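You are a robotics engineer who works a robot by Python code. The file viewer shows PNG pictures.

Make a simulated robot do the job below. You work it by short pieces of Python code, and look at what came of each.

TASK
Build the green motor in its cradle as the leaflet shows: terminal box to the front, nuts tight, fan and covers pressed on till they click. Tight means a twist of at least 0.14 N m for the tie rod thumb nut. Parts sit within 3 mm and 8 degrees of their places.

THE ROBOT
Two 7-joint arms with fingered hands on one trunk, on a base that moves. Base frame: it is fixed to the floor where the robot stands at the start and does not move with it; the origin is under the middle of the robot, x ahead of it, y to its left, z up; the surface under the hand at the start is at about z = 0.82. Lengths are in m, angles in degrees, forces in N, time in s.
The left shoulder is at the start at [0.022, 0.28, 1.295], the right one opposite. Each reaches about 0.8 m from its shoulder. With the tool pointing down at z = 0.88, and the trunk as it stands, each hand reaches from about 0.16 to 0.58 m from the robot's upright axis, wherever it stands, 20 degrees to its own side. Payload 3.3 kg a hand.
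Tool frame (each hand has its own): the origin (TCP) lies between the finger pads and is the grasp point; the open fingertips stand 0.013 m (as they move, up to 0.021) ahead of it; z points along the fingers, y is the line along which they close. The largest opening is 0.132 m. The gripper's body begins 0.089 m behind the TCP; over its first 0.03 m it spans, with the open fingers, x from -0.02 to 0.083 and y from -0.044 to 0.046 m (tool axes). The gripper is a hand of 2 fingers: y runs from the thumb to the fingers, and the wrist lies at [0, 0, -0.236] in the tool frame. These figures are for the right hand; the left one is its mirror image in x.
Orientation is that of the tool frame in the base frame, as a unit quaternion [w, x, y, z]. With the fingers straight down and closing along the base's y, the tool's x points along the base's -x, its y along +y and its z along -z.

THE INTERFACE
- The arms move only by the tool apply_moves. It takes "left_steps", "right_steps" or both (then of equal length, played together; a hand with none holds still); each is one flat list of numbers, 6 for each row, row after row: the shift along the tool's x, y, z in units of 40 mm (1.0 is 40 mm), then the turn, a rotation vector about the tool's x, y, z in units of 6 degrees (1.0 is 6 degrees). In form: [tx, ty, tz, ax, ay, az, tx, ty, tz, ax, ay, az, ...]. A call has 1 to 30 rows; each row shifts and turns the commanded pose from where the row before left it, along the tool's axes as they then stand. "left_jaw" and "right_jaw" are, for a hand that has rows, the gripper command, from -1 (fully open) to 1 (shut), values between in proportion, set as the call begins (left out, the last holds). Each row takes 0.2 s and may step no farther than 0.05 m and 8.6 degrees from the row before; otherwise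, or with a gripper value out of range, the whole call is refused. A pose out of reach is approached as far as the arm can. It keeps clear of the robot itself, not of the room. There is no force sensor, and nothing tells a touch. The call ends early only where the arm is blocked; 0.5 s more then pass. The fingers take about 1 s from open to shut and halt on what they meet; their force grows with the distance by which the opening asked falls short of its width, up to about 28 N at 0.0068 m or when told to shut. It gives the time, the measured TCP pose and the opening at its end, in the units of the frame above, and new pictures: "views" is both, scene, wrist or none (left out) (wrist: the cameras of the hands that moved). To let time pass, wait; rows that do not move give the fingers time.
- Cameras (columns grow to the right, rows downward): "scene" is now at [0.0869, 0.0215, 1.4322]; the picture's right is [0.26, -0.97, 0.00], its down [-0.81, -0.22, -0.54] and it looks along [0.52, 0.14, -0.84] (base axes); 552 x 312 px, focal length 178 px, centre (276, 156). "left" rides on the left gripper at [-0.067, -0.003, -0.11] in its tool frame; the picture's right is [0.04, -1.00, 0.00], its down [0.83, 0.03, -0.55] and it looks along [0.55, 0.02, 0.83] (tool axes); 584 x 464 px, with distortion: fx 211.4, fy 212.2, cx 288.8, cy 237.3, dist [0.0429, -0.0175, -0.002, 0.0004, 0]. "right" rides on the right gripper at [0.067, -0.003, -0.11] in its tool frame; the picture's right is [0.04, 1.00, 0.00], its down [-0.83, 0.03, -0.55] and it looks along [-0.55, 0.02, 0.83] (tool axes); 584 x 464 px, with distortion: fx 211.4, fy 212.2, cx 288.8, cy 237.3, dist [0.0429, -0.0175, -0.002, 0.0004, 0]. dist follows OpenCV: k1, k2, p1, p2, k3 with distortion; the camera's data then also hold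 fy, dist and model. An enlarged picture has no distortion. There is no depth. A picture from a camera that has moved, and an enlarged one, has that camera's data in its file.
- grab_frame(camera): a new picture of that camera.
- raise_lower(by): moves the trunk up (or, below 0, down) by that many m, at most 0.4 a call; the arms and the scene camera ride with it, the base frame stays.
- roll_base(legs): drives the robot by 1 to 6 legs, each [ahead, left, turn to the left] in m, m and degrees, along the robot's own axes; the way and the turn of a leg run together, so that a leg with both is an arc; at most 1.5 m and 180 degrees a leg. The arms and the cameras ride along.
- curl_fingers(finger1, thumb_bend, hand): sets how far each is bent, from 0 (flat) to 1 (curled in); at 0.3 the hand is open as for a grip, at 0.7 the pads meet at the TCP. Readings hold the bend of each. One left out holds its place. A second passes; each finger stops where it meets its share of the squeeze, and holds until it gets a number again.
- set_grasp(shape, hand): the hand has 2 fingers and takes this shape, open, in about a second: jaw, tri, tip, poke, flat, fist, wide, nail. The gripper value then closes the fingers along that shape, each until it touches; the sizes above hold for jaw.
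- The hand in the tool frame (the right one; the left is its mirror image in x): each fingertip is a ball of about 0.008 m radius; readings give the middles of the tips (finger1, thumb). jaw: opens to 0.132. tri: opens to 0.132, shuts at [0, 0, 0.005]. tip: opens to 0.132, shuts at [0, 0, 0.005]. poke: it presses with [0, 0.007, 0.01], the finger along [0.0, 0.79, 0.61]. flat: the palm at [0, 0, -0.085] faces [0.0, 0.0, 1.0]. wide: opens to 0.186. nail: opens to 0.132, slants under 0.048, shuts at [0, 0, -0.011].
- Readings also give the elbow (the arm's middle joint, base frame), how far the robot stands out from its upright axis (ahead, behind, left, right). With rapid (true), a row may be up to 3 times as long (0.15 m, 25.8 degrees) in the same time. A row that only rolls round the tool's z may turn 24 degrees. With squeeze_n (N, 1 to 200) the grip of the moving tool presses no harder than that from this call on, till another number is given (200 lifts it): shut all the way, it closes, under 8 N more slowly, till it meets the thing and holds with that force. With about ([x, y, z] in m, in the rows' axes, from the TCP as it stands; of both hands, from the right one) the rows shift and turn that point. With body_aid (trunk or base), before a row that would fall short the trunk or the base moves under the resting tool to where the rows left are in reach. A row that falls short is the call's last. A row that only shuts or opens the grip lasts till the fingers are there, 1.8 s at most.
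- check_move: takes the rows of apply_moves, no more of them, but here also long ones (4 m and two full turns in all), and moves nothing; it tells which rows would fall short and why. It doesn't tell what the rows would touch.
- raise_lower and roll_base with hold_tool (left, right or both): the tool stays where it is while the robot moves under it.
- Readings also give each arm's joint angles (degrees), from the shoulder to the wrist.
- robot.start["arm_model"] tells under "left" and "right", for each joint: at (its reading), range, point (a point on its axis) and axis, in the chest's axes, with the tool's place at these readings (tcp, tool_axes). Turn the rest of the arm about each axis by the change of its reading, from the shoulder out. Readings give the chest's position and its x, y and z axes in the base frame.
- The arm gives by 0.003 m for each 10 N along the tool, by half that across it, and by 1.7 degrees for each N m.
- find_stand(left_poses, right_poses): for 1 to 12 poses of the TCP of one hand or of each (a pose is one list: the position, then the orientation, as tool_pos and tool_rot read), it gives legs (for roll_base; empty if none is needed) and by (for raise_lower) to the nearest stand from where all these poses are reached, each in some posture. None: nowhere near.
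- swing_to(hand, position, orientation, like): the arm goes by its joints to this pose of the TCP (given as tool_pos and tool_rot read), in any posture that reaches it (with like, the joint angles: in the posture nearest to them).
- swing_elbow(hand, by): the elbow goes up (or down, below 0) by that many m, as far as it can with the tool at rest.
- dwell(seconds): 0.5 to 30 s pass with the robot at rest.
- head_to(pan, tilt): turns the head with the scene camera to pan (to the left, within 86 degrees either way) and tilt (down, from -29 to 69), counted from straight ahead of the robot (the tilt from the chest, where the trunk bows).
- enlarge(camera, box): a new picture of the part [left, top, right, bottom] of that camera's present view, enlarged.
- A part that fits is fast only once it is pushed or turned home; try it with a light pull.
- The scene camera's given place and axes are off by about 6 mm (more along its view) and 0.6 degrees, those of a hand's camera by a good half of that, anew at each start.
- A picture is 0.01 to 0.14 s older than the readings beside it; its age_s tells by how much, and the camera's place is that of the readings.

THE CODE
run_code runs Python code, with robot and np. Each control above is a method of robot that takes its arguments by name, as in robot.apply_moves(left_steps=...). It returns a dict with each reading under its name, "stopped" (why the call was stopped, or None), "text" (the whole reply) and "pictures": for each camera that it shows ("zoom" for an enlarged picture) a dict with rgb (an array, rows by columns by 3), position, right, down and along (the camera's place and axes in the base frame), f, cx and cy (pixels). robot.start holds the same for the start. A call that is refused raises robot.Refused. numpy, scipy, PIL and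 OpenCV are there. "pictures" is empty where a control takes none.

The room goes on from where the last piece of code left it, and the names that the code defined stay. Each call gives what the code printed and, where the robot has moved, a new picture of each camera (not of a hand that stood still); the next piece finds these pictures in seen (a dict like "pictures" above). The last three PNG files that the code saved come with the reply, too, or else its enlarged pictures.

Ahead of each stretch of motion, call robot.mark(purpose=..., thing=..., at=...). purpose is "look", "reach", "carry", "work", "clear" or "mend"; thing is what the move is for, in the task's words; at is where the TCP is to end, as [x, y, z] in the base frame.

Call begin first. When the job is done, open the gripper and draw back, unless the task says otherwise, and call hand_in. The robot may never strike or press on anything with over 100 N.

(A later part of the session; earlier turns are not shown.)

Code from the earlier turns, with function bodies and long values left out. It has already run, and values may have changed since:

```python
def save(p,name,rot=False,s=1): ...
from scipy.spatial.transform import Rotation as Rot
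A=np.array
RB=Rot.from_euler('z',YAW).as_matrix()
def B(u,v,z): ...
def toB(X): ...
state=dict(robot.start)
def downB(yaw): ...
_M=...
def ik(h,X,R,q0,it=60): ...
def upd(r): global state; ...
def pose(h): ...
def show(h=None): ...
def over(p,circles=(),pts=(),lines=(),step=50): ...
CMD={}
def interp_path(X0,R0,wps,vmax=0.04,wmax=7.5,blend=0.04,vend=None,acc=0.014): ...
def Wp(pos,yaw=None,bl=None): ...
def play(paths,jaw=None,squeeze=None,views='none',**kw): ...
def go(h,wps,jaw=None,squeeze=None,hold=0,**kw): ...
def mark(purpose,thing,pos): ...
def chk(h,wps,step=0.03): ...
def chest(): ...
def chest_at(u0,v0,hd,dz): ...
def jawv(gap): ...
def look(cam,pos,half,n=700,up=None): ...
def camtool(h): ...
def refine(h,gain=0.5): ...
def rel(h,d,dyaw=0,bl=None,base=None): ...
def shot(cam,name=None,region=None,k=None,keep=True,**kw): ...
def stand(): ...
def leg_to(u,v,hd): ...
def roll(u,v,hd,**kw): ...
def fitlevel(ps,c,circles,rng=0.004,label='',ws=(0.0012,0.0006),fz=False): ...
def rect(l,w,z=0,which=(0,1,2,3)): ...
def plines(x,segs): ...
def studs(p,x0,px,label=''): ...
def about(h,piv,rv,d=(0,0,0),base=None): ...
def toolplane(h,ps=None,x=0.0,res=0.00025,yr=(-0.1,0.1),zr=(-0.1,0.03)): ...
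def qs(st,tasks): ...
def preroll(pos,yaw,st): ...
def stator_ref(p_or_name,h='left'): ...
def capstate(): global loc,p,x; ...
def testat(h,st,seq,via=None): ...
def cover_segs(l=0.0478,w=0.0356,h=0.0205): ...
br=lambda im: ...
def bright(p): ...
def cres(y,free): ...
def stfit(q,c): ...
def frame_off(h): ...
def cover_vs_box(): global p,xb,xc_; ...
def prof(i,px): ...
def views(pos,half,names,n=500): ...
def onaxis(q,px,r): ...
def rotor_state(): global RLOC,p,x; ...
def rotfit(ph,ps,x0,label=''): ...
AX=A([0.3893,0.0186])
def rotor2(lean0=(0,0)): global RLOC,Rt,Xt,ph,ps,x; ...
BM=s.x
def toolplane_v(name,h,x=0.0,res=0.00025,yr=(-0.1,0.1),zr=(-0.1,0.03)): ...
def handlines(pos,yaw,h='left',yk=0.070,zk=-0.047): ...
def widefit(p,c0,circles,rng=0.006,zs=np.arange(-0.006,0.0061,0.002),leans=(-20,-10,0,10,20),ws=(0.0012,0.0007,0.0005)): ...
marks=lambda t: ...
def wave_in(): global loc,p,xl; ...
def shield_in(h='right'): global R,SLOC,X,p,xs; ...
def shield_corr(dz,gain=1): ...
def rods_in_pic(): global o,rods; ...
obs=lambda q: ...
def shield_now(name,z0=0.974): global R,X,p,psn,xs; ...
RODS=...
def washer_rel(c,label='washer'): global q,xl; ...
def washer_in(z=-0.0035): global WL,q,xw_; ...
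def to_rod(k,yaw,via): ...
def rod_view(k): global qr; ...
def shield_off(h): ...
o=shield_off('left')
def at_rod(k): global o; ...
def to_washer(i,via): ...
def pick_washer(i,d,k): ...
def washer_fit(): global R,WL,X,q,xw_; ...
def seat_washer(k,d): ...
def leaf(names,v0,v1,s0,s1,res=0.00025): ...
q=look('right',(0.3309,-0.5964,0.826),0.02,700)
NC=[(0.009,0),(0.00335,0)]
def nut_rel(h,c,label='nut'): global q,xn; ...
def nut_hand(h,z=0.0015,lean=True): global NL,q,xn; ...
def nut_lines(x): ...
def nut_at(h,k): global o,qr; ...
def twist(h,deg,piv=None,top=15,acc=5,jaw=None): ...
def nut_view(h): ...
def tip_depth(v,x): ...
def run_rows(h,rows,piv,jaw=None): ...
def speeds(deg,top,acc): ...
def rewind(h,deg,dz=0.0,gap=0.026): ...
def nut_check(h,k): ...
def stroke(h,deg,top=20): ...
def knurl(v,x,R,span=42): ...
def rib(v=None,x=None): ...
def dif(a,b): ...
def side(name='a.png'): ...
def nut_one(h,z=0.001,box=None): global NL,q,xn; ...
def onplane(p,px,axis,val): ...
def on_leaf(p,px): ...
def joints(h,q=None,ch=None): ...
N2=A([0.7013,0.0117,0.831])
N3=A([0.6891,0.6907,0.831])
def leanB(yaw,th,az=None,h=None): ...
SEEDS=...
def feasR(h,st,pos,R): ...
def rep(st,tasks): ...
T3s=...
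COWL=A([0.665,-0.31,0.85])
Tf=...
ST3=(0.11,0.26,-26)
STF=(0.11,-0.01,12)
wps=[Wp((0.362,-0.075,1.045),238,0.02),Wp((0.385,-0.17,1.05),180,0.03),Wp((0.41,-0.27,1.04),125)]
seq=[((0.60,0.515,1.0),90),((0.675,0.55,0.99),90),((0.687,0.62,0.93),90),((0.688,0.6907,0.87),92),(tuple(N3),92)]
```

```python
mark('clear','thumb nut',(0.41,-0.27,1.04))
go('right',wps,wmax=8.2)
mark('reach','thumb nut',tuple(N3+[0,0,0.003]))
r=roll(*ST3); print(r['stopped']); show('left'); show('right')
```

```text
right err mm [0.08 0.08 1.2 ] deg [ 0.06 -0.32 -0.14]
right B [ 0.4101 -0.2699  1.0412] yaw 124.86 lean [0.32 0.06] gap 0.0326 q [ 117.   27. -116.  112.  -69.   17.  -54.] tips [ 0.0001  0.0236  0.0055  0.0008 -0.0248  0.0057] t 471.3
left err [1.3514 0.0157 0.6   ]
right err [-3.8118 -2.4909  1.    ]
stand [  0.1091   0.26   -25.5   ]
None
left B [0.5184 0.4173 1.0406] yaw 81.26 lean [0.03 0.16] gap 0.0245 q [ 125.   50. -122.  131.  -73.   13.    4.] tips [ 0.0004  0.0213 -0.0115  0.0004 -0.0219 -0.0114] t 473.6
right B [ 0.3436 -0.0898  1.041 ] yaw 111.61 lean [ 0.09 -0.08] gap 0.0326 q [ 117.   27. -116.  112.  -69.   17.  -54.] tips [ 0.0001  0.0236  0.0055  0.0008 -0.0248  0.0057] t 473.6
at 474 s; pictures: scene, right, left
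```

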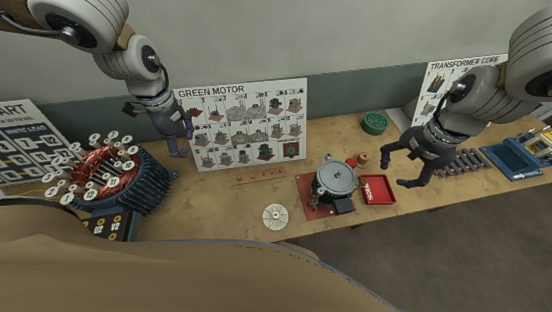

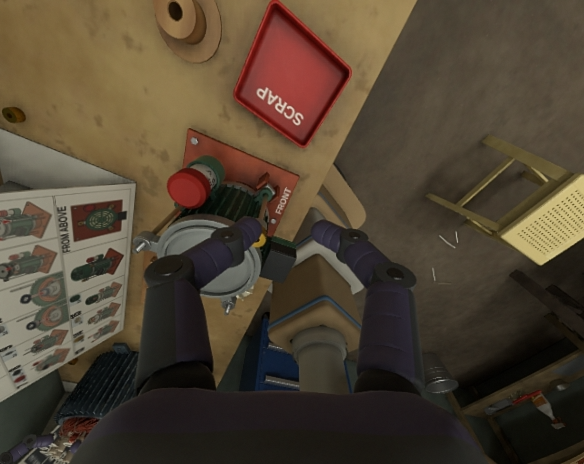

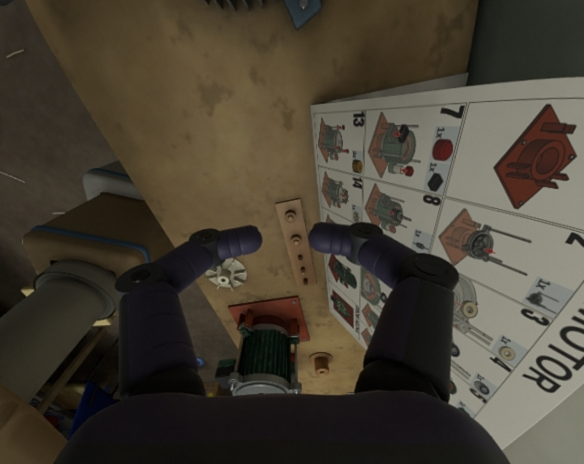

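```python
shot('left','x2_left')
def seg(a,b,r,n=5): return [np.r_[A(a)+(A(b)-A(a))*t,r] for t in np.linspace(0,1,n)]
def hand_model(h,gap):
    sx=-1 if h=='left' else 1; S={}
    S['finger']=sum([seg((0,s*(gap/2+0.008),0.005),(0,s*(gap/2+0.024),-0.046),0.0085)[:2]+seg((0,s*(gap/2+0.016),-0.02),(0,s*(gap/2+0.024),-0.046),0.011,3)+seg((0,s*(gap/2+0.024),-0.046),(0,s*0.035,-0.089),0.011) for s in (1,-1)],[])
    S['body']=seg((0,-0.021,-0.105),(0,0.021,-0.105),0.026,3)+[A([0,0,-0.13,0.036]),A([0,0,-0.16,0.033])]
    S['wrist']=[A([0,0,-0.2,0.04]),A([0,0,-0.236,0.047])]
    S['camera']=[A([sx*0.067,-0.003,-0.113,0.025])]+seg((sx*0.03,0,-0.14),(sx*0.067,0,-0.125),0.015,3)
    return {k:A(v) for k,v in S.items()}
def cyl(P,c,r,top):
    a=np.hypot(P[:,0]-c[0],P[:,1]-c[1])-r; b=P[:,2]-top; return np.where((a>0)&(b>0),np.hypot(a,b),np.maximum(a,b))
def slab(P,p0,e1,l1,e2,l2):
    d=P-A(p0); e1=A(e1,float)/np.linalg.norm(e1); e2=A(e2,float)/np.linalg.norm(e2); a=np.clip(d@e1,0,l1); b=np.clip(d@e2,0,l2); return np.linalg.norm(d-a[:,None]*e1-b[:,None]*e2,axis=1)-0.003
TAGS=A([(0.5879,0.6025,1.02),(0.611,0.6454,1.02),(0.6104,0.6946,1.021),(0.5423,0.573,1.021),(0.494,0.576,1.021),(0.588,0.738,1.02)])
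OBST={'wall':lambda P:0.7567-0.021*P[:,1]-P[:,0],
 'bigmotor':lambda P:cyl(P,BM[:2],BM[2],0.975),'coils':lambda P:cyl(P,BM[:2],0.09,1.02),
 'tags':lambda P:np.min([np.linalg.norm(P-t,axis=1) for t in TAGS],0)-0.014,
 'leaflet':lambda P:slab(P,(0.548,0.043,0.82),(0.012,0.423,0),0.424,(0.149,0,0.263),0.303),
 'chart':lambda P:np.maximum(0.85-P[:,1],0.55-P[:,0]),
 'leaflet2':lambda P:slab(P,(0.571,-0.41,0.82),(0,-1,0),0.42,(0.149,0,0.263),0.303),
 'motor':lambda P:np.minimum(cyl(P,AX[:2],0.08,0.987),cyl(P,AX[:2],0.005,1.002)),'cowl':lambda P:cyl(P,(0.665,-0.31),0.056,0.86)}
def clear(h,path,gap,skip=()):
    M=hand_model(h,gap); best={}
    for X,R in path:
        for k,S in M.items():
            P=toB(X)+S[:,:3]@(RB.T@R).T
            for n,f_ in OBST.items():
                if n in skip: continue
                d_=(f_(P)-S[:,3]).min()
                if d_<best.get(n,(9,))[0]: best[n]=(d_,k,toB(X))
    for n,(d_,k,X) in best.items():
        if d_<0.05: print('   %-9s %5.1f mm  %-7s at'%(n,d_*1e3,k),np.round(X,3))
wps=[Wp((0.60,0.505,1.02),88,0.04),Wp((0.675,0.545,1.0),90,0.03),Wp((0.686,0.61,0.95),91,0.03),Wp((0.687,0.65,0.90),92)]
path=interp_path(*CMD['left'],wps,vmax=0.008,acc=0.008); clear('left',path,0.025)
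print('rest'); clear('left',interp_path(*path[-1],[Wp((0.688,0.6907,0.86),92),Wp(tuple(N3),92)],vmax=0.005,acc=0.005),0.025)
print('open in place'); clear('left',[CMD['left']],0.132)
chk('left',wps+[Wp((0.688,0.6907,0.86),92),Wp(tuple(N3),92)])
```

```text
locate x2_left feat 260 pts 57 nz(B mm) [-0.05 -0.57  1.06] [ 0.05  0.06 -0.04] sd [0.28 0.22 0.17 0.03 0.05 0.02]
   wall        8.5 mm  finger  at [0.687 0.65  0.9  ]
   bigmotor    8.7 mm  finger  at [0.687 0.65  0.9  ]
   coils      25.4 mm  finger  at [0.687 0.65  0.9  ]
   tags       15.1 mm  body    at [0.687 0.64  0.912]
   leaflet    41.6 mm  finger  at [0.611 0.509 1.017]
rest
   wall        5.6 mm  finger  at [0.689 0.691 0.831]
   bigmotor    7.2 mm  finger  at [0.688 0.67  0.88 ]
   coils      23.9 mm  finger  at [0.688 0.67  0.88 ]
   tags       18.5 mm  body    at [0.687 0.653 0.897]
open in place
15 rows: every row is in reach
at 474 s; pictures: scene, 2719_zoom.png, 2720_zoom.png, 2721_zoom.png
```

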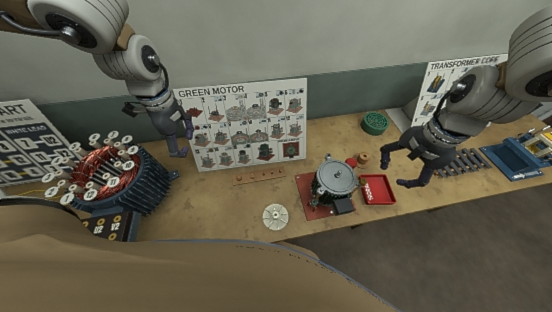

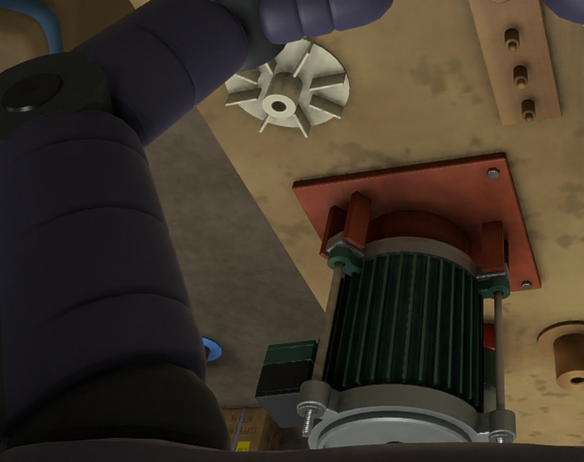

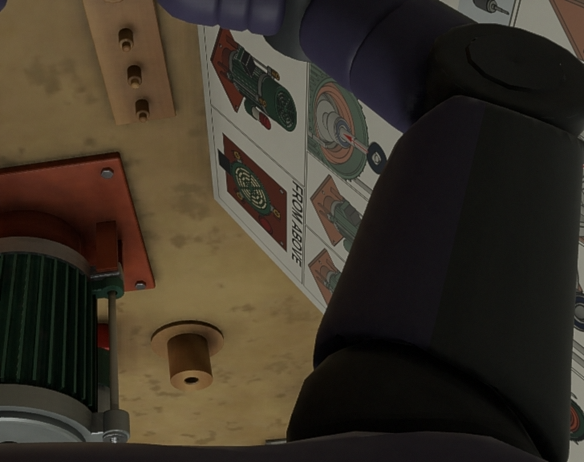

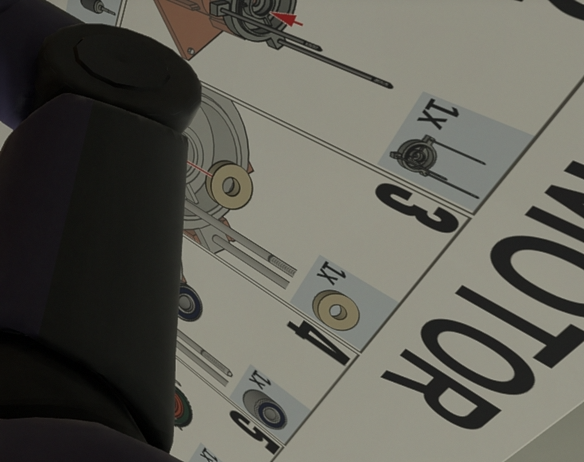

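```python
def arm_clear(h,path,every=3):
    c_,Rc=chest(); q_=A(state[h+'_joint angles']); out=[]
    for i,(X,R) in enumerate(path):
        q_,e=ik(h,Rc.T@(X-c_),Rc.T@R,q_,it=12)
        if i%every and i<len(path)-1: continue
        P,Ax,_,_=joints(h,q_,(c_,Rc)); th=np.linspace(0,2*np.pi,16,endpoint=False); pts={}
        for n,j,hl,r_ in (('drum5',4,0.048,0.041),('drum6',5,0.04,0.036)):
            e1=np.cross(Ax[j],[0.1,0.2,1]); e1/=np.linalg.norm(e1); e2=np.cross(Ax[j],e1)
            pts[n]=(A([P[j]+s*hl*Ax[j]+r_*(np.cos(t)*e1+np.sin(t)*e2) for s in (-1,0,1) for t in th]),0)
        pts['forearm']=(A([P[4]+(P[3]-P[4])*t for t in np.linspace(0.3,1,6)]),0.065)
        b_=min((f_(p_).min()-r_,n,k) for k,(p_,r_) in pts.items() for n,f_ in OBST.items())
        print('  ',np.round(toB(X),3),np.round(q_).astype(int),'e %.0f'%(e*1e3),'%.0f mm %s %s'%(b_[0]*1e3,b_[1],b_[2]))
wps=[Wp((0.60,0.505,1.02),leanB(88,3,180),0.04),Wp((0.675,0.55,1.0),leanB(90,5,180),0.03),Wp((0.686,0.635,0.965),leanB(91,3,180))]
rest=[Wp((0.6875,0.68,0.91),leanB(92,1.5,180),0.02),Wp((0.688,0.6907,0.865),92,0.01),Wp(tuple(N3),92)]
path=interp_path(*CMD['left'],wps+rest,vmax=0.012,acc=0.012); arm_clear('left',path)
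clear('left',interp_path(*CMD['left'],wps,vmax=0.008,acc=0.008),0.025); print(); clear('left',path,0.025)
```

```text
[0.525 0.426 1.038] [ 125   52 -123  129  -73   12    1] e 0 163 mm chart forearm
   [0.55  0.452 1.032] [ 125   56 -126  125  -75   10   -6] e 0 142 mm chart forearm
   [0.574 0.478 1.026] [ 125   60 -128  120  -75    9  -13] e 0 125 mm chart forearm
   [0.6   0.501 1.02 ] [ 125   63 -130  113  -75    8  -21] e 0 112 mm wall drum5
   [0.628 0.522 1.012] [ 124   64 -132  105  -74    7  -28] e 0 84 mm wall drum6
   [0.658 0.54  1.004] [ 122   63 -133   96  -71    8  -35] e 0 55 mm wall drum6
   [0.676 0.565 0.994] [ 120   63 -135   88  -69   10  -41] e 0 35 mm wall drum6
   [0.681 0.598 0.98 ] [ 118   65 -137   82  -67   12  -48] e 0 26 mm wall drum6
   [0.685 0.629 0.964] [ 116   66 -139   76  -65   14  -54] e 0 18 mm wall drum6
   [0.687 0.655 0.941] [ 111   66 -141   70  -60   17  -57] e 0 13 mm wall drum6
   [0.687 0.676 0.912] [ 103   64 -142   63  -54   22  -59] e 0 9 mm wall drum6
   [0.688 0.687 0.879] [  94   61 -141   55  -48   27  -59] e 0 4 mm wall drum6
   [0.689 0.691 0.843] [  83   57 -140   46  -41   32  -56] e 0 1 mm wall drum6
   [0.689 0.691 0.831] [  80   55 -140   44  -38   33  -55] e 0 0 mm wall drum6
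   wall       12.3 mm  finger  at [0.686 0.635 0.965]
   bigmotor   18.9 mm  finger  at [0.686 0.635 0.965]
   coils      25.3 mm  finger  at [0.686 0.635 0.965]
   tags       12.6 mm  finger  at [0.686 0.635 0.965]
   leaflet    42.6 mm  finger  at [0.61  0.509 1.017]

   wall        5.6 mm  finger  at [0.689 0.691 0.831]
   bigmotor    5.4 mm  finger  at [0.687 0.662 0.931]
   coils      21.1 mm  body    at [0.687 0.67  0.922]
   tags       11.6 mm  finger  at [0.686 0.638 0.957]
   leaflet    42.7 mm  finger  at [0.609 0.509 1.018]
at 474 s; pictures: none, as the robot has not moved
```

```python
for yw,th_ in ((105,8),(115,6),(115,10),(122,6),(122,9),(130,6)):
    R=leanB(yw,th_,h='left'); print('yaw',yw,'lean',th_)
    pa=[(B(*(N3+[0,0,z_])),R) for z_ in np.arange(0.14,-0.001,-0.01)]
    clear('left',pa,0.025); 
    q_,e,mg=feasR('left',(*stand(),0),N3,R); P,Ax,_,_=joints('left',q_,chest()); print('    q',np.round(q_),'e %.0f'%(e*1e3),'P5',np.round(P[5],3),'ax5',np.round(Ax[5],2),'P4',np.round(P[4],3),'ax4',np.round(Ax[4],2),'elbow',np.round(P[3],2))
```

```text
yaw 105 lean 8
   wall        8.2 mm  finger  at [0.689 0.691 0.971]
   bigmotor    9.1 mm  body    at [0.689 0.691 0.871]
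   coils      25.7 mm  body    at [0.689 0.691 0.911]
   tags       15.0 mm  body    at [0.689 0.691 0.921]
    q [  69.   57. -116.   31.  -48.   36.  -60.] e 0 P5 [0.683 0.721 1.068] ax5 [-0.96  0.25 -0.08] P4 [0.669 0.689 1.13 ] ax4 [-0.18 -0.86 -0.48] elbow [0.5  0.64 1.22]
yaw 115 lean 6
   wall       10.6 mm  finger  at [0.689 0.691 0.971]
   bigmotor    8.1 mm  body    at [0.689 0.691 0.861]
   coils      24.8 mm  body    at [0.689 0.691 0.911]
   tags       15.3 mm  body    at [0.689 0.691 0.921]
    q [  70.   59. -112.   36.  -50.   29.  -51.] e 0 P5 [0.681 0.711 1.069] ax5 [-0.97  0.25 -0.08] P4 [0.669 0.685 1.134] ax4 [-0.19 -0.89 -0.41] elbow [0.49 0.65 1.22]
yaw 115 lean 10
   wall       11.9 mm  finger  at [0.689 0.691 0.971]
   bigmotor    6.2 mm  body    at [0.689 0.691 0.871]
   coils      22.9 mm  body    at [0.689 0.691 0.911]
   tags       12.2 mm  body    at [0.689 0.691 0.921]
    q [  68.   62. -111.   37.  -46.   32.  -50.] e 0 P5 [0.674 0.726 1.067] ax5 [-0.96  0.25 -0.13] P4 [0.659 0.7   1.131] ax4 [-0.18 -0.9  -0.41] elbow [0.49 0.66 1.23]
yaw 122 lean 6
   wall       13.2 mm  finger  at [0.689 0.691 0.971]
   bigmotor    7.8 mm  body    at [0.689 0.691 0.861]
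   coils      24.5 mm  body    at [0.689 0.691 0.911]
   tags       15.5 mm  body    at [0.689 0.691 0.921]
    q [  70.   61. -110.   39.  -50.   26.  -44.] e 0 P5 [0.678 0.71  1.069] ax5 [-0.96  0.25 -0.09] P4 [0.666 0.686 1.135] ax4 [-0.2  -0.91 -0.37] elbow [0.49 0.65 1.23]
yaw 122 lean 9
   wall       14.4 mm  finger  at [0.689 0.691 0.971]
   bigmotor    5.6 mm  body    at [0.689 0.691 0.871]
   coils      22.3 mm  body    at [0.689 0.691 0.911]
   tags       12.3 mm  body    at [0.689 0.691 0.921]
    q [  69.   63. -109.   41.  -47.   28.  -43.] e 0 P5 [0.672 0.72  1.068] ax5 [-0.96  0.26 -0.13] P4 [0.657 0.698 1.133] ax4 [-0.2  -0.91 -0.36] elbow [0.48 0.67 1.23]
yaw 130 lean 6
   wall       16.7 mm  finger  at [0.689 0.691 0.971]
   bigmotor    7.9 mm  body    at [0.689 0.691 0.861]
   coils      24.5 mm  wrist   at [0.689 0.691 0.831]
   tags       13.0 mm  wrist   at [0.689 0.691 0.831]
    q [  69.   62. -108.   41.  -50.   23.  -35.] e 0 P5 [0.675 0.708 1.069] ax5 [-0.96  0.25 -0.1 ] P4 [0.663 0.686 1.136] ax4 [-0.21 -0.92 -0.34] elbow [0.49 0.66 1.23]
at 474 s; pictures: none, as the robot has not moved
```

```python
R3=leanB(122,5,h='left')
wps=[Wp((0.60,0.505,1.02),leanB(98,3,170),0.04),Wp((0.678,0.56,1.0),leanB(112,5,150),0.04),Wp((0.689,0.685,0.985),R3)]
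path=interp_path(*CMD['left'],wps,vmax=0.008,acc=0.008); clear('left',path,0.025)
print('with fingers still closing'); clear('left',path[:10],0.132)
r=chk('left',wps+[Wp(tuple(N3),R3)])
if 'short' not in r['text'].split('\n')[0]:
    upd(robot.set_grasp(shape='jaw',hand='left'))
    go('left',wps,jaw=jawv(0.025),squeeze=15,vmax=0.022,acc=0.008,vend=0.006)
    pv=look('left',(0.689,0.70,0.83),0.10,1000)
    wall=[[(0.7567-0.021*v_,v_,0.818) for v_ in (0.55,0.85)]]
    save(over(pv,[np.r_[N3,0.009],np.r_[BM[:2],0.82,BM[2]],np.r_[BM[:2],0.97,BM[2]]],lines=wall),'a.png')
```

```text
wall       13.0 mm  finger  at [0.689 0.685 0.985]
   bigmotor   30.1 mm  finger  at [0.688 0.669 0.987]
   coils      29.8 mm  finger  at [0.688 0.677 0.986]
   tags       18.9 mm  finger  at [0.686 0.654 0.989]
   leaflet    46.8 mm  finger  at [0.604 0.506 1.019]
with fingers still closing
   leaflet    18.1 mm  finger  at [0.57  0.474 1.027]
17 rows: every row is in reach
left err mm [ 3.47 -2.92  2.1 ] deg [ 0.17 -0.19 -0.36]
left B [0.6925 0.6821 0.9871] yaw 121.64 lean [ 2.81 -4.09] gap 0.0252 q [ 113.   71. -129.   60.  -74.   18.  -43.] tips [ 0.0001  0.0202  0.0053  0.0004 -0.0207  0.0056] t 479.1
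at 479 s; pictures: scene, left, a.png
```

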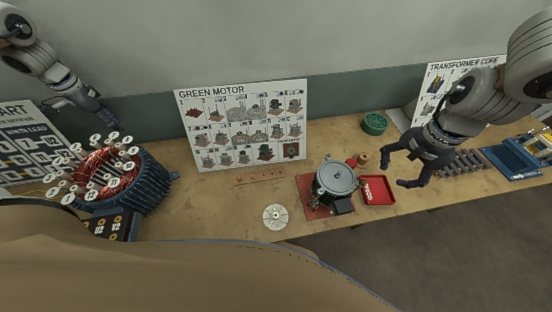

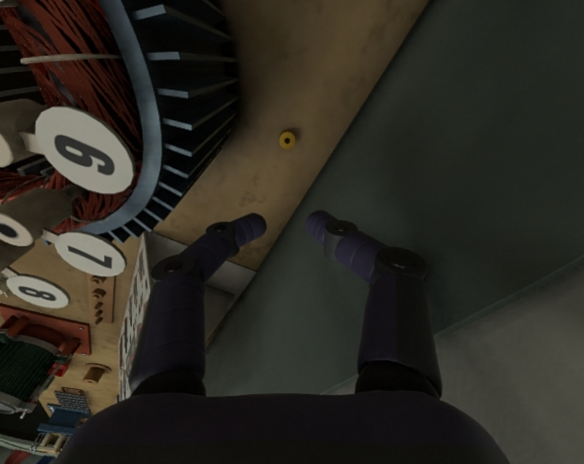

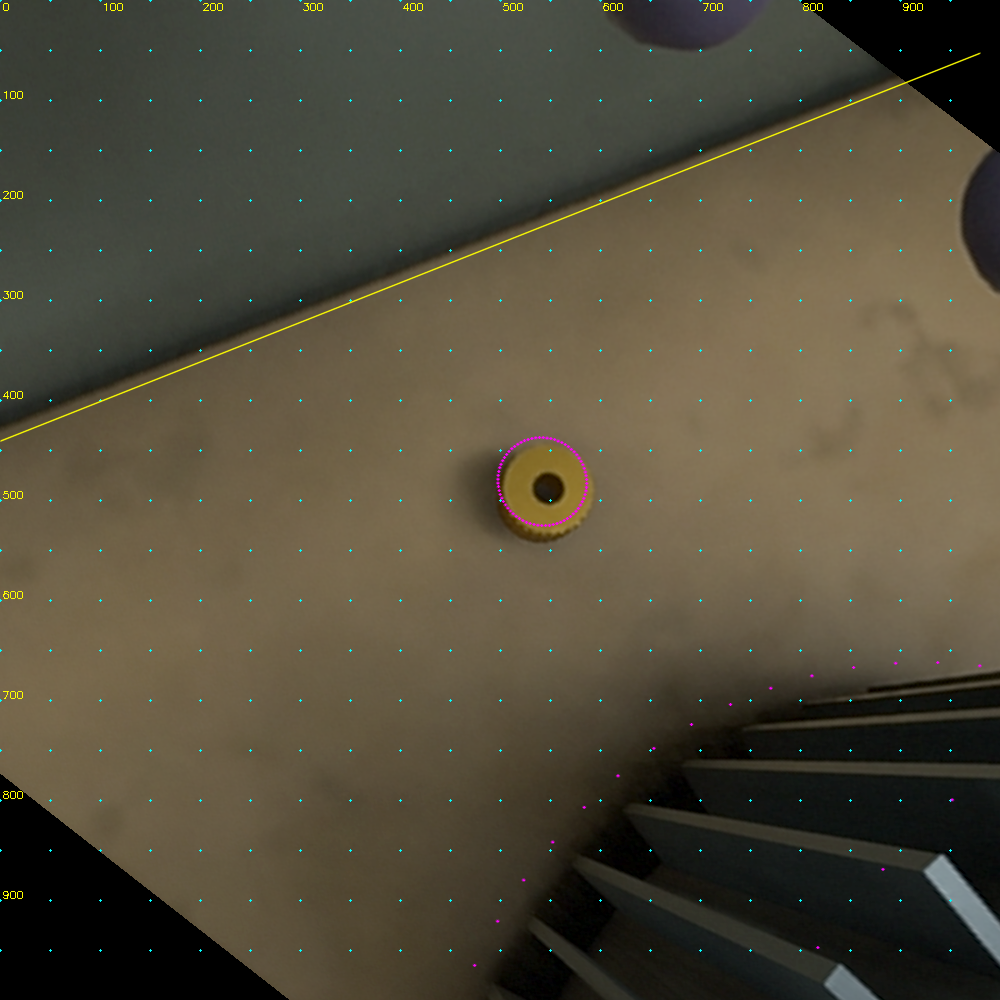

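```python
qn=look('left',N3,0.02,500); xn=fitlevel([qn],N3,NC,rng=0.004,label='nut',ws=(0.001,0.0005),fz=True)
X,R=camtool('left'); d=xn[:3]-X; print('nut - TCP',d,'meas',toB(pose('left')[0]),X)
Xm=toB(pose('left')[0]); d=xn[:3]-(X+Xm)/2
go('left',[rel('left',(d[0],d[1],-0.02),bl=0.01),rel('left',(d[0],d[1],d[2]+0.016))],vmax=0.016,acc=0.006,vend=0.005)
d=nut_rel('left',xn[:3]); save(over(q,[np.r_[xn[:3],0.009]]),'a.png')
```

```text
nut c [0.6872 0.6902 0.831 ] lean,yaw [ 0.  0. -0.] med 0.01 inl 1.00 n 220
nut - TCP [-0.0047  0.0098 -0.1563] meas [0.6925 0.6821 0.9871] [0.6919 0.6804 0.9873]
left err mm [ 2.   -4.24  0.69] deg [ 0.07 -0.12 -0.37]
left B [0.686  0.6897 0.8455] yaw 121.63 lean [ 2.74 -4.18] gap 0.0252 q [  79.   65. -121.   50.  -48.   24.  -37.] tips [ 0.0001  0.0202  0.0053  0.0004 -0.0207  0.0056] t 481.6
nut c [0.6884 0.6911 0.8308] lean,yaw [ 0. -0.  0.] med 0.02 inl 1.00 n 239
   nut top - TCP [ 0.0014  0.0019 -0.0147] tool [-0.0022 -0.0022  0.0146] tips [[0.0001, 0.0202, 0.0053], [0.0004, -0.0207, 0.0056]]
at 482 s; pictures: scene, left, a.png
```

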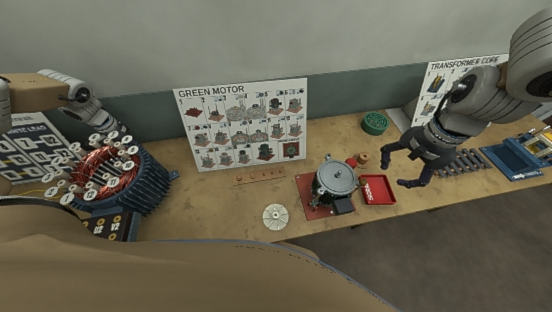

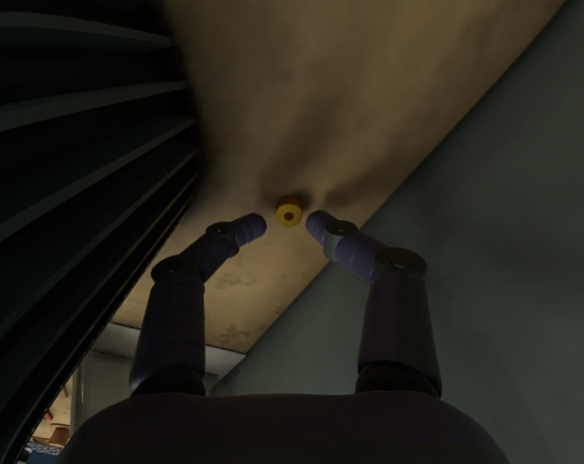

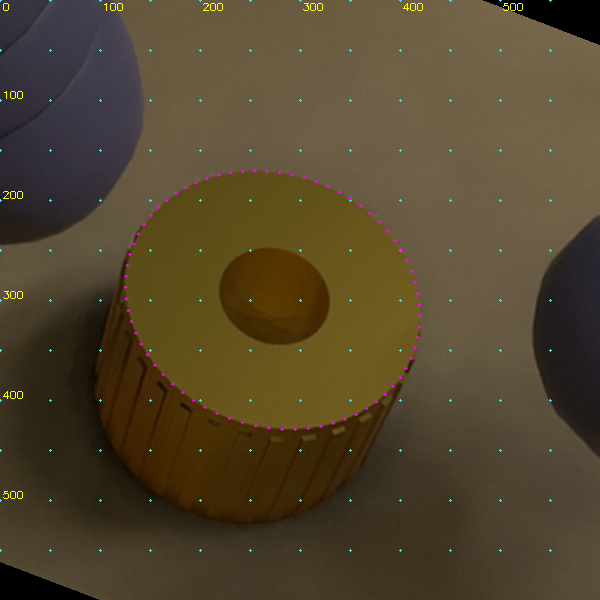

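```python
def ball_off(h):
    t=A(state[h+'_fingertips']).mean(0); return toB(CMD[h][1]@A([0,t[1],0.005]))
b=ball_off('left'); e=d-b+[0,0,-0.0017]; print(e)
go('left',[rel('left',(e[0],e[1],-0.003),bl=0.002),rel('left',e)],vmax=0.005,acc=0.004,vend=0.002)
d=nut_rel('left',xn[:3]); e=d-ball_off('left'); print('nut top - ball centres',e); save(over(q,[np.r_[xn[:3],0.009]]),'a.png')
```

```text
[ 0.0009  0.0022 -0.0114]
left err mm [ 5.33 -4.01  1.23] deg [ 0.1  -0.28 -0.36]
left B [0.6903 0.6921 0.8346] yaw 121.64 lean [ 2.9  -4.16] gap 0.0252 q [  76.   63. -121.   46.  -46.   27.  -37.] tips [ 0.0001  0.0202  0.0053  0.0004 -0.0207  0.0056] t 482.8
nut c [0.6879 0.6913 0.8312] lean,yaw [ 0. -0.  0.] med 0.02 inl 1.00 n 240
   nut top - TCP [-0.0016  0.0003 -0.0041] tool [-0.0014  0.0012  0.0039] tips [[0.0001, 0.0202, 0.0053], [0.0004, -0.0207, 0.0056]]
nut top - ball centres [-0.002   0.0006  0.0009]
at 483 s; pictures: scene, left, a.png
```

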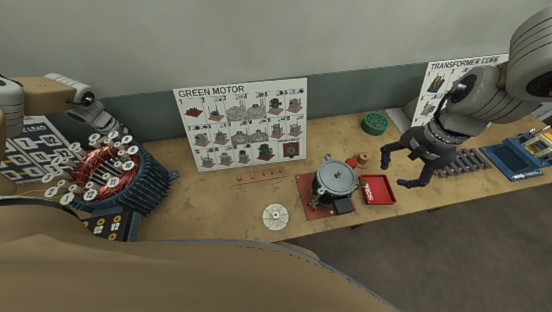

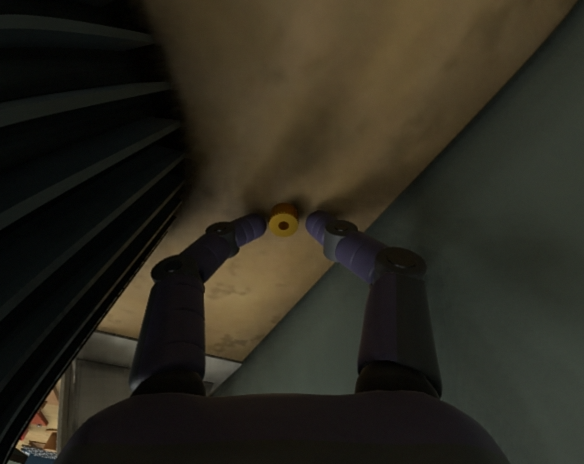

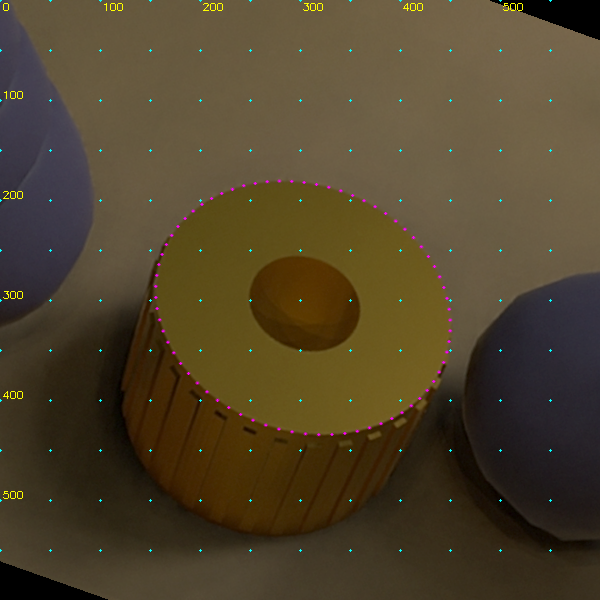

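```python
play({'left':[rel('left',(e[0]*0.9,e[1]*0.9,0)),rel('left',(e[0]*0.9,e[1]*0.9,-0.0012))]})
d=nut_rel('left',xn[:3]); e=d-ball_off('left'); print('nut top - ball centres',e)
if np.hypot(*e[:2])<0.0016 and e[2]>0.0009:
    play({'left':[CMD['left']]*5},jaw={'left':1},squeeze=15)
    nut_hand('left',z=0.003); print(state['left_fingertips']); save(over(q,lines=nut_lines(xn)),'a.png')
```

```text
left err mm [ 5.28 -5.68  2.83] deg [ 0.1  -0.28 -0.36]
left B [0.6884 0.6909 0.835 ] yaw 121.64 lean [ 2.9  -4.16] gap 0.0252 q [  76.   63. -121.   47.  -46.   26.  -37.] tips [ 0.0001  0.0202  0.0053  0.0004 -0.0207  0.0056] t 483.4
nut c [0.6875 0.6911 0.831 ] lean,yaw [ 0. -0.  0.] med 0.02 inl 1.00 n 240
   nut top - TCP [ 0.0001  0.     -0.0038] tool [-0.0003 -0.0001  0.0038] tips [[0.0001, 0.0202, 0.0053], [0.0004, -0.0207, 0.0056]]
nut top - ball centres [-0.0003  0.0003  0.0012]
left err mm [ 5.62 -5.57  2.53] deg [ 0.19 -0.35 -0.36]
left B [0.6887 0.691  0.8347] yaw 121.64 lean [ 2.97 -4.06] gap 0.014 q [  76.   63. -121.   47.  -46.   26.  -37.] tips [ 0.0007  0.014   0.0045 -0.0007 -0.0136  0.0042] t 484.7
nut c [0.6874 0.6915 0.8316] lean,yaw [-0.39 -0.4   0.  ] med 0.01 inl 1.00 n 203
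   in tool [-0.0006  0.0001  0.0029] gap 0.014
[[0.0007, 0.014, 0.0045], [-0.0007, -0.0136, 0.0042]]
at 485 s; pictures: scene, left, a.png
```

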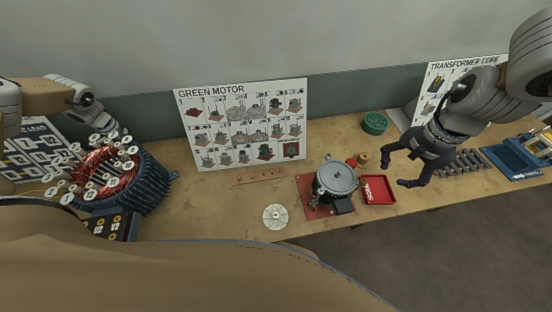

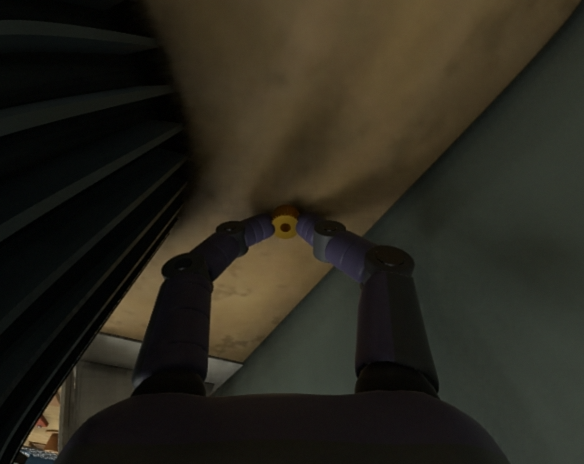

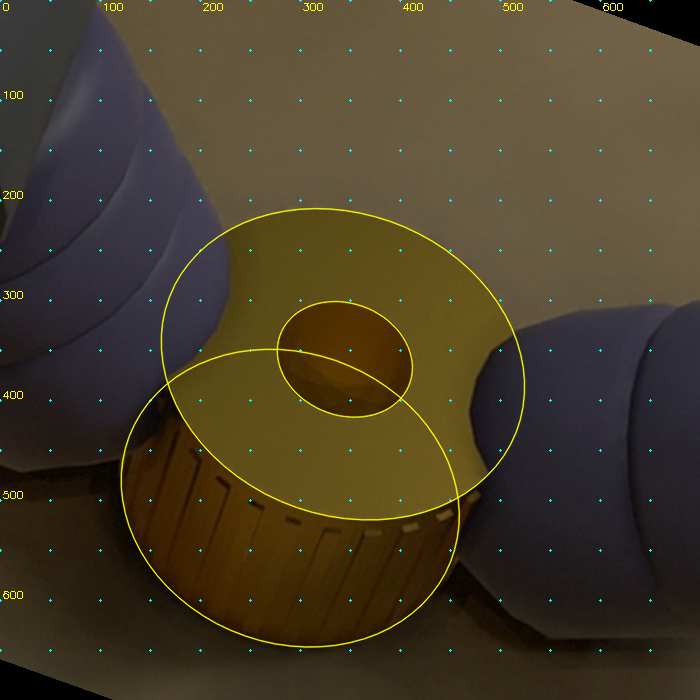

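```python
mark('carry','thumb nut',(0.3526,0.0784,0.992))
go('left',[rel('left',(0,0,0.016))],vmax=0.007,acc=0.004,vend=0.005)
nut_hand('left',z=0.003); print(state['left_fingertips']); refine('left',1.0)
X0=toB(CMD['left'][0])
wps=[Wp((0.6875,0.69,0.99),R3,0.02),Wp((0.678,0.56,1.003),R3,0.04),Wp((0.60,0.505,1.02),leanB(128,5,h='left'),0.04),Wp((0.50,0.40,1.04),leanB(150,5,h='left'))]
path=interp_path(*CMD['left'],wps,vmax=0.008,acc=0.008); clear('left',path,0.016); r=chk('left',wps)
print(preroll((0.3526,0.0784,1.04),220,STF))
```

```text
left err mm [ 3.49 -5.    2.23] deg [ 0.1  -0.28 -0.36]
left B [0.6866 0.6916 0.8504] yaw 121.64 lean [ 2.9  -4.16] gap 0.0135 q [  80.   66. -121.   50.  -49.   24.  -38.] tips [ 0.0007  0.014   0.0045 -0.0007 -0.0136  0.0042] t 485.7
nut c [0.6877 0.6917 0.8472] lean,yaw [-0.33 -0.28 -0.  ] med 0.01 inl 1.00 n 202
   in tool [-0.0006  0.0002  0.0029] gap 0.0135
[[0.0007, 0.014, 0.0045], [-0.0007, -0.0136, 0.0042]]
   wall       15.4 mm  body    at [0.687 0.69  0.969]
   bigmotor    6.5 mm  body    at [0.687 0.691 0.858]
   coils      23.2 mm  body    at [0.687 0.691 0.858]
   tags       14.6 mm  body    at [0.687 0.691 0.914]
18 rows: every row is in reach
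((np.float64(0.3552984833516727), np.float64(0.182043875311177), 1.04), 182.5)
at 486 s; pictures: scene, left, 2755_zoom.png
```

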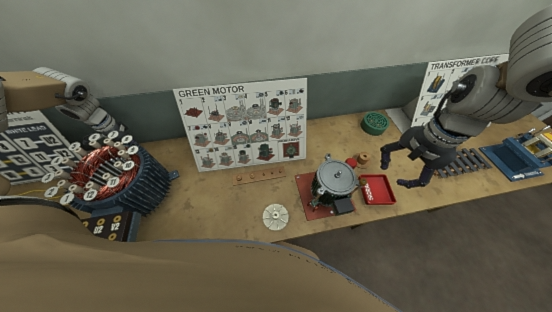

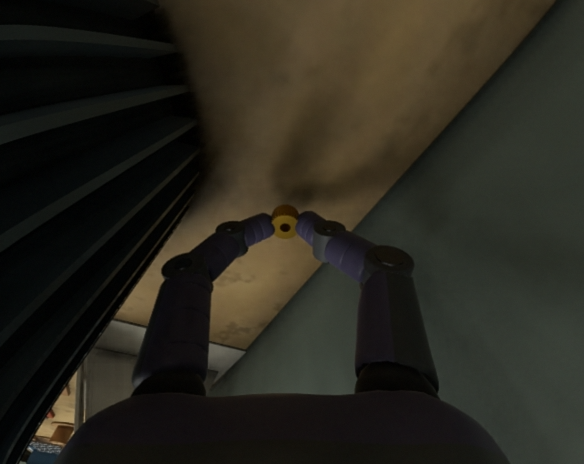

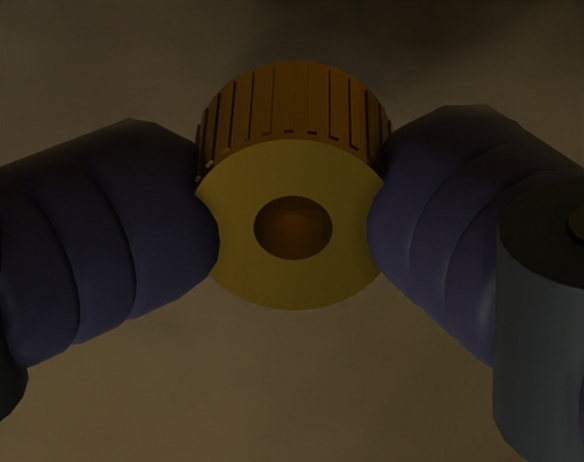

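```python
go('left',wps,vmax=0.025,acc=0.008,vend=0.01)
nut_hand('left',z=0.003)
if 0.001<NL[2]<0.0042:
    r=roll(*STF); print(r['stopped']); nut_hand('left',z=0.003); show('left'); show('right')
```

```text
left err mm [-0.08  2.18  0.  ] deg [0.07 0.25 0.04]
left B [0.4999 0.4022 1.04  ] yaw 150.04 lean [ 4.08 -2.42] gap 0.0135 q [ 124.   49. -118.  140.  -72.    7.   83.] tips [ 0.0007  0.014   0.0045 -0.0007 -0.0136  0.0042] t 491.3
nut c [0.4988 0.3996 1.0371] lean,yaw [ 0.2  -0.46  0.  ] med 0.01 inl 1.00 n 203
   in tool [-0.0002  0.0003  0.003 ] gap 0.0135
left err [-1.3845  2.0862  0.7   ]
right err [-0.2721 -4.5662  1.    ]
stand [ 0.1091 -0.0098 11.6   ]
None
nut c [0.3361 0.3384 1.0387] lean,yaw [ 0.43 -0.26  0.  ] med 0.01 inl 1.00 n 200
   in tool [-0.0002  0.0003  0.003 ] gap 0.0134
left B [0.3348 0.3401 1.0407] yaw -172.87 lean [4.86 0.59] gap 0.0134 q [ 124.   49. -118.  140.  -72.    7.   83.] tips [ 0.0007  0.014   0.0045 -0.0007 -0.0136  0.0042] t 493.6
right B [ 0.5081 -0.1472  1.041 ] yaw 148.55 lean [ 0.21 -0.09] gap 0.0326 q [ 117.   27. -116.  112.  -69.   17.  -54.] tips [ 0.0001  0.0236  0.0055  0.0008 -0.0248  0.0057] t 493.6
at 494 s; pictures: scene, right, left, 2762_zoom.png, 2766_zoom.png
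```

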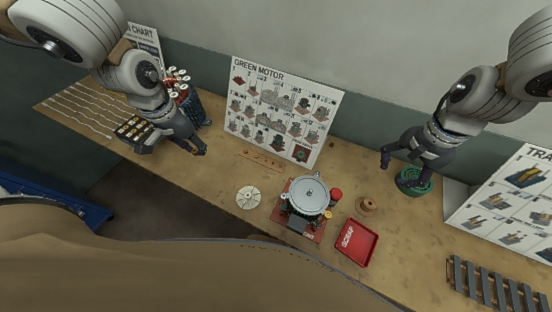

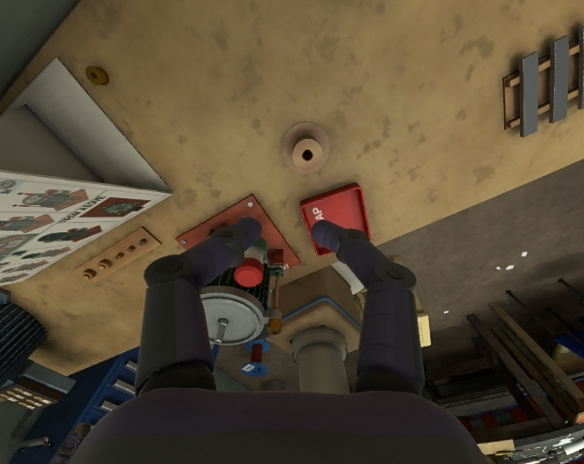

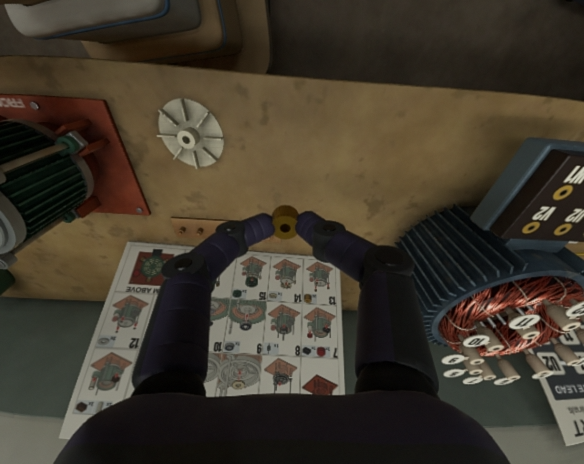

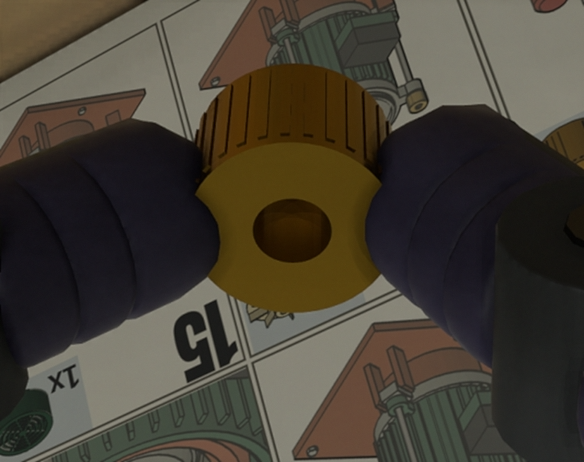

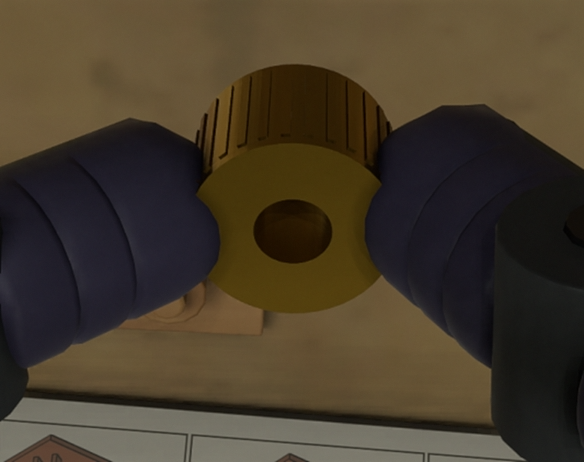

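```python
shot('left','x3_left'); shot('right','x3_right')
Rn=leanB(226,5,h='left'); off=toB(Rn@NL); tg=RODS['L'][:2]-off[:2]
wps=[Wp((0.348,0.12,1.035),leanB(222,5,h='left'),0.03),Wp((*tg,1.028),Rn,0.012),Wp((*tg,1.016),Rn)]
r=chk('left',wps)
if 'short' not in r['text'].split('\n')[0]:
    go('left',wps,vend=0.006,acc=0.012); d=nut_at('left','L')
```

```text
locate x3_left feat 944 pts 320 nz(B mm) [-0.17 -0.22 -1.05] [-0.07  0.08  0.04] sd [0.19 0.18 0.2  0.02 0.04 0.02]
locate x3_right feat 307 pts 155 nz(B mm) [-0.64  1.07 -0.79] [-0.03  0.05  0.02] sd [0.27 0.18 0.09 0.02 0.04 0.01]
10 rows: every row is in reach
left err mm [-1.16 -1.05 -0.6 ] deg [-0.11  0.41 -0.32]
left B [0.3512 0.0775 1.0154] yaw -134.32 lean [3.08 3.46] gap 0.0134 q [ 115.  -10. -105.  116.  -67.   12.  159.] tips [ 0.0007  0.014   0.0045 -0.0007 -0.013   0.004 ] t 496.7
nut c [0.3538 0.0775 1.013 ] lean,yaw [ 0.79 -0.16  0.  ] med 0.01 inl 1.00 n 204
   in tool [0.0001 0.0003 0.0029] gap 0.0134
  shield c [0.3912 0.0194 0.9717] lean,yaw [0. 0. 0.] med 0.04 inl 0.98 n 234
rod tip - nut bottom [ 0.0001  0.0007 -0.0143]
at 497 s; pictures: scene, left, a.png
```

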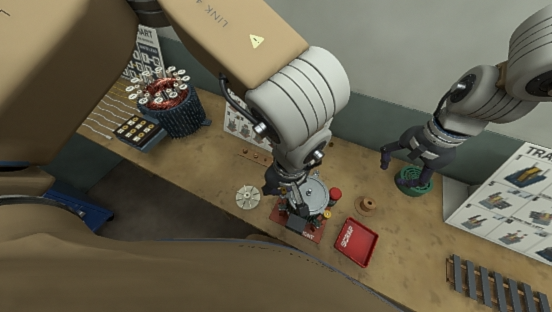

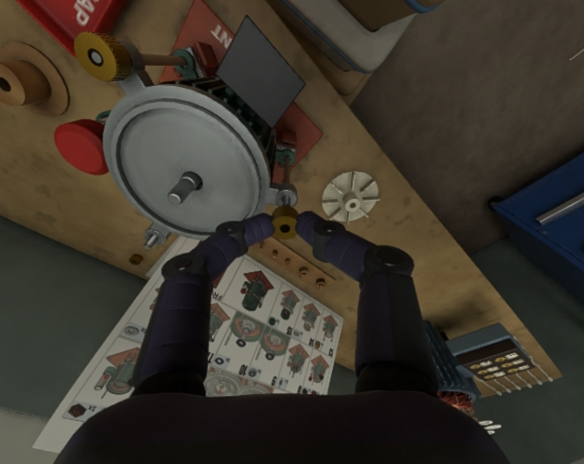

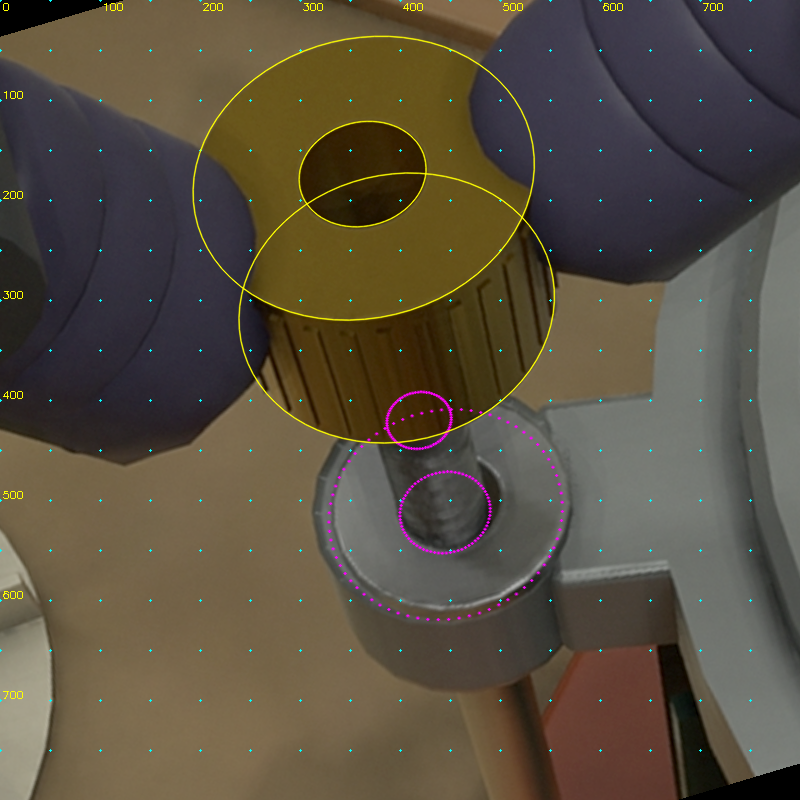

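```python
refine('left',0.7)
def put_nut(h,k,d):
    go(h,[rel(h,(d[0],d[1],d[2]+0.002))],vmax=0.005,acc=0.004); d=nut_at(h,k)
    if np.hypot(*d[:2])>0.002: return False
    tot=(xn[2]-o[2])-0.9904+0.0012
    play({h:[rel(h,(d[0]*0.9,d[1]*0.9,-tot*f)) for f in (0.02,0.1,0.24,0.42,0.6,0.78,0.92,1)]})
    d=nut_at(h,k); print('nut top',xn[2]-o[2]); return True
print(put_nut('left','L',d))
```

```text
left err mm [-0.49 -0.11  0.68] deg [0.22 0.06 0.28]
left B [0.3519 0.0785 1.0041] yaw -134.00 lean [3.13 3.72] gap 0.0134 q [ 113.  -11. -107.  115.  -67.   10.  159.] tips [ 0.0007  0.014   0.0045 -0.0007 -0.013   0.004 ] t 498.0
nut c [0.3535 0.077  1.0014] lean,yaw [ 0.67 -0.31  0.  ] med 0.01 inl 1.00 n 204
   in tool [0.     0.0003 0.0029] gap 0.0134
  shield c [0.3914 0.0187 0.9724] lean,yaw [ 0.  0. -0.] med 0.05 inl 0.98 n 215
rod tip - nut bottom [ 0.0005  0.0005 -0.0021]
left err mm [-0.46  0.51  0.71] deg [0.22 0.06 0.28]
left B [0.3524 0.0796 0.9924] yaw -134.00 lean [3.13 3.72] gap 0.0134 q [ 111.  -11. -108.  115.  -66.    8.  159.] tips [ 0.0007  0.014   0.0045 -0.0007 -0.013   0.004 ] t 499.8
nut c [0.3539 0.0794 0.991 ] lean,yaw [0.06 0.06 0.  ] med 0.01 inl 1.00 n 203
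   in tool [0.0002 0.0006 0.0026] gap 0.0134
  shield c [0.3908 0.0199 0.9725] lean,yaw [-0. -0. -0.] med 0.04 inl 0.98 n 210
rod tip - nut bottom [-0.0005 -0.0006  0.0084]
nut top 0.9904296551231982
True
at 500 s; pictures: scene, left, a.png
```

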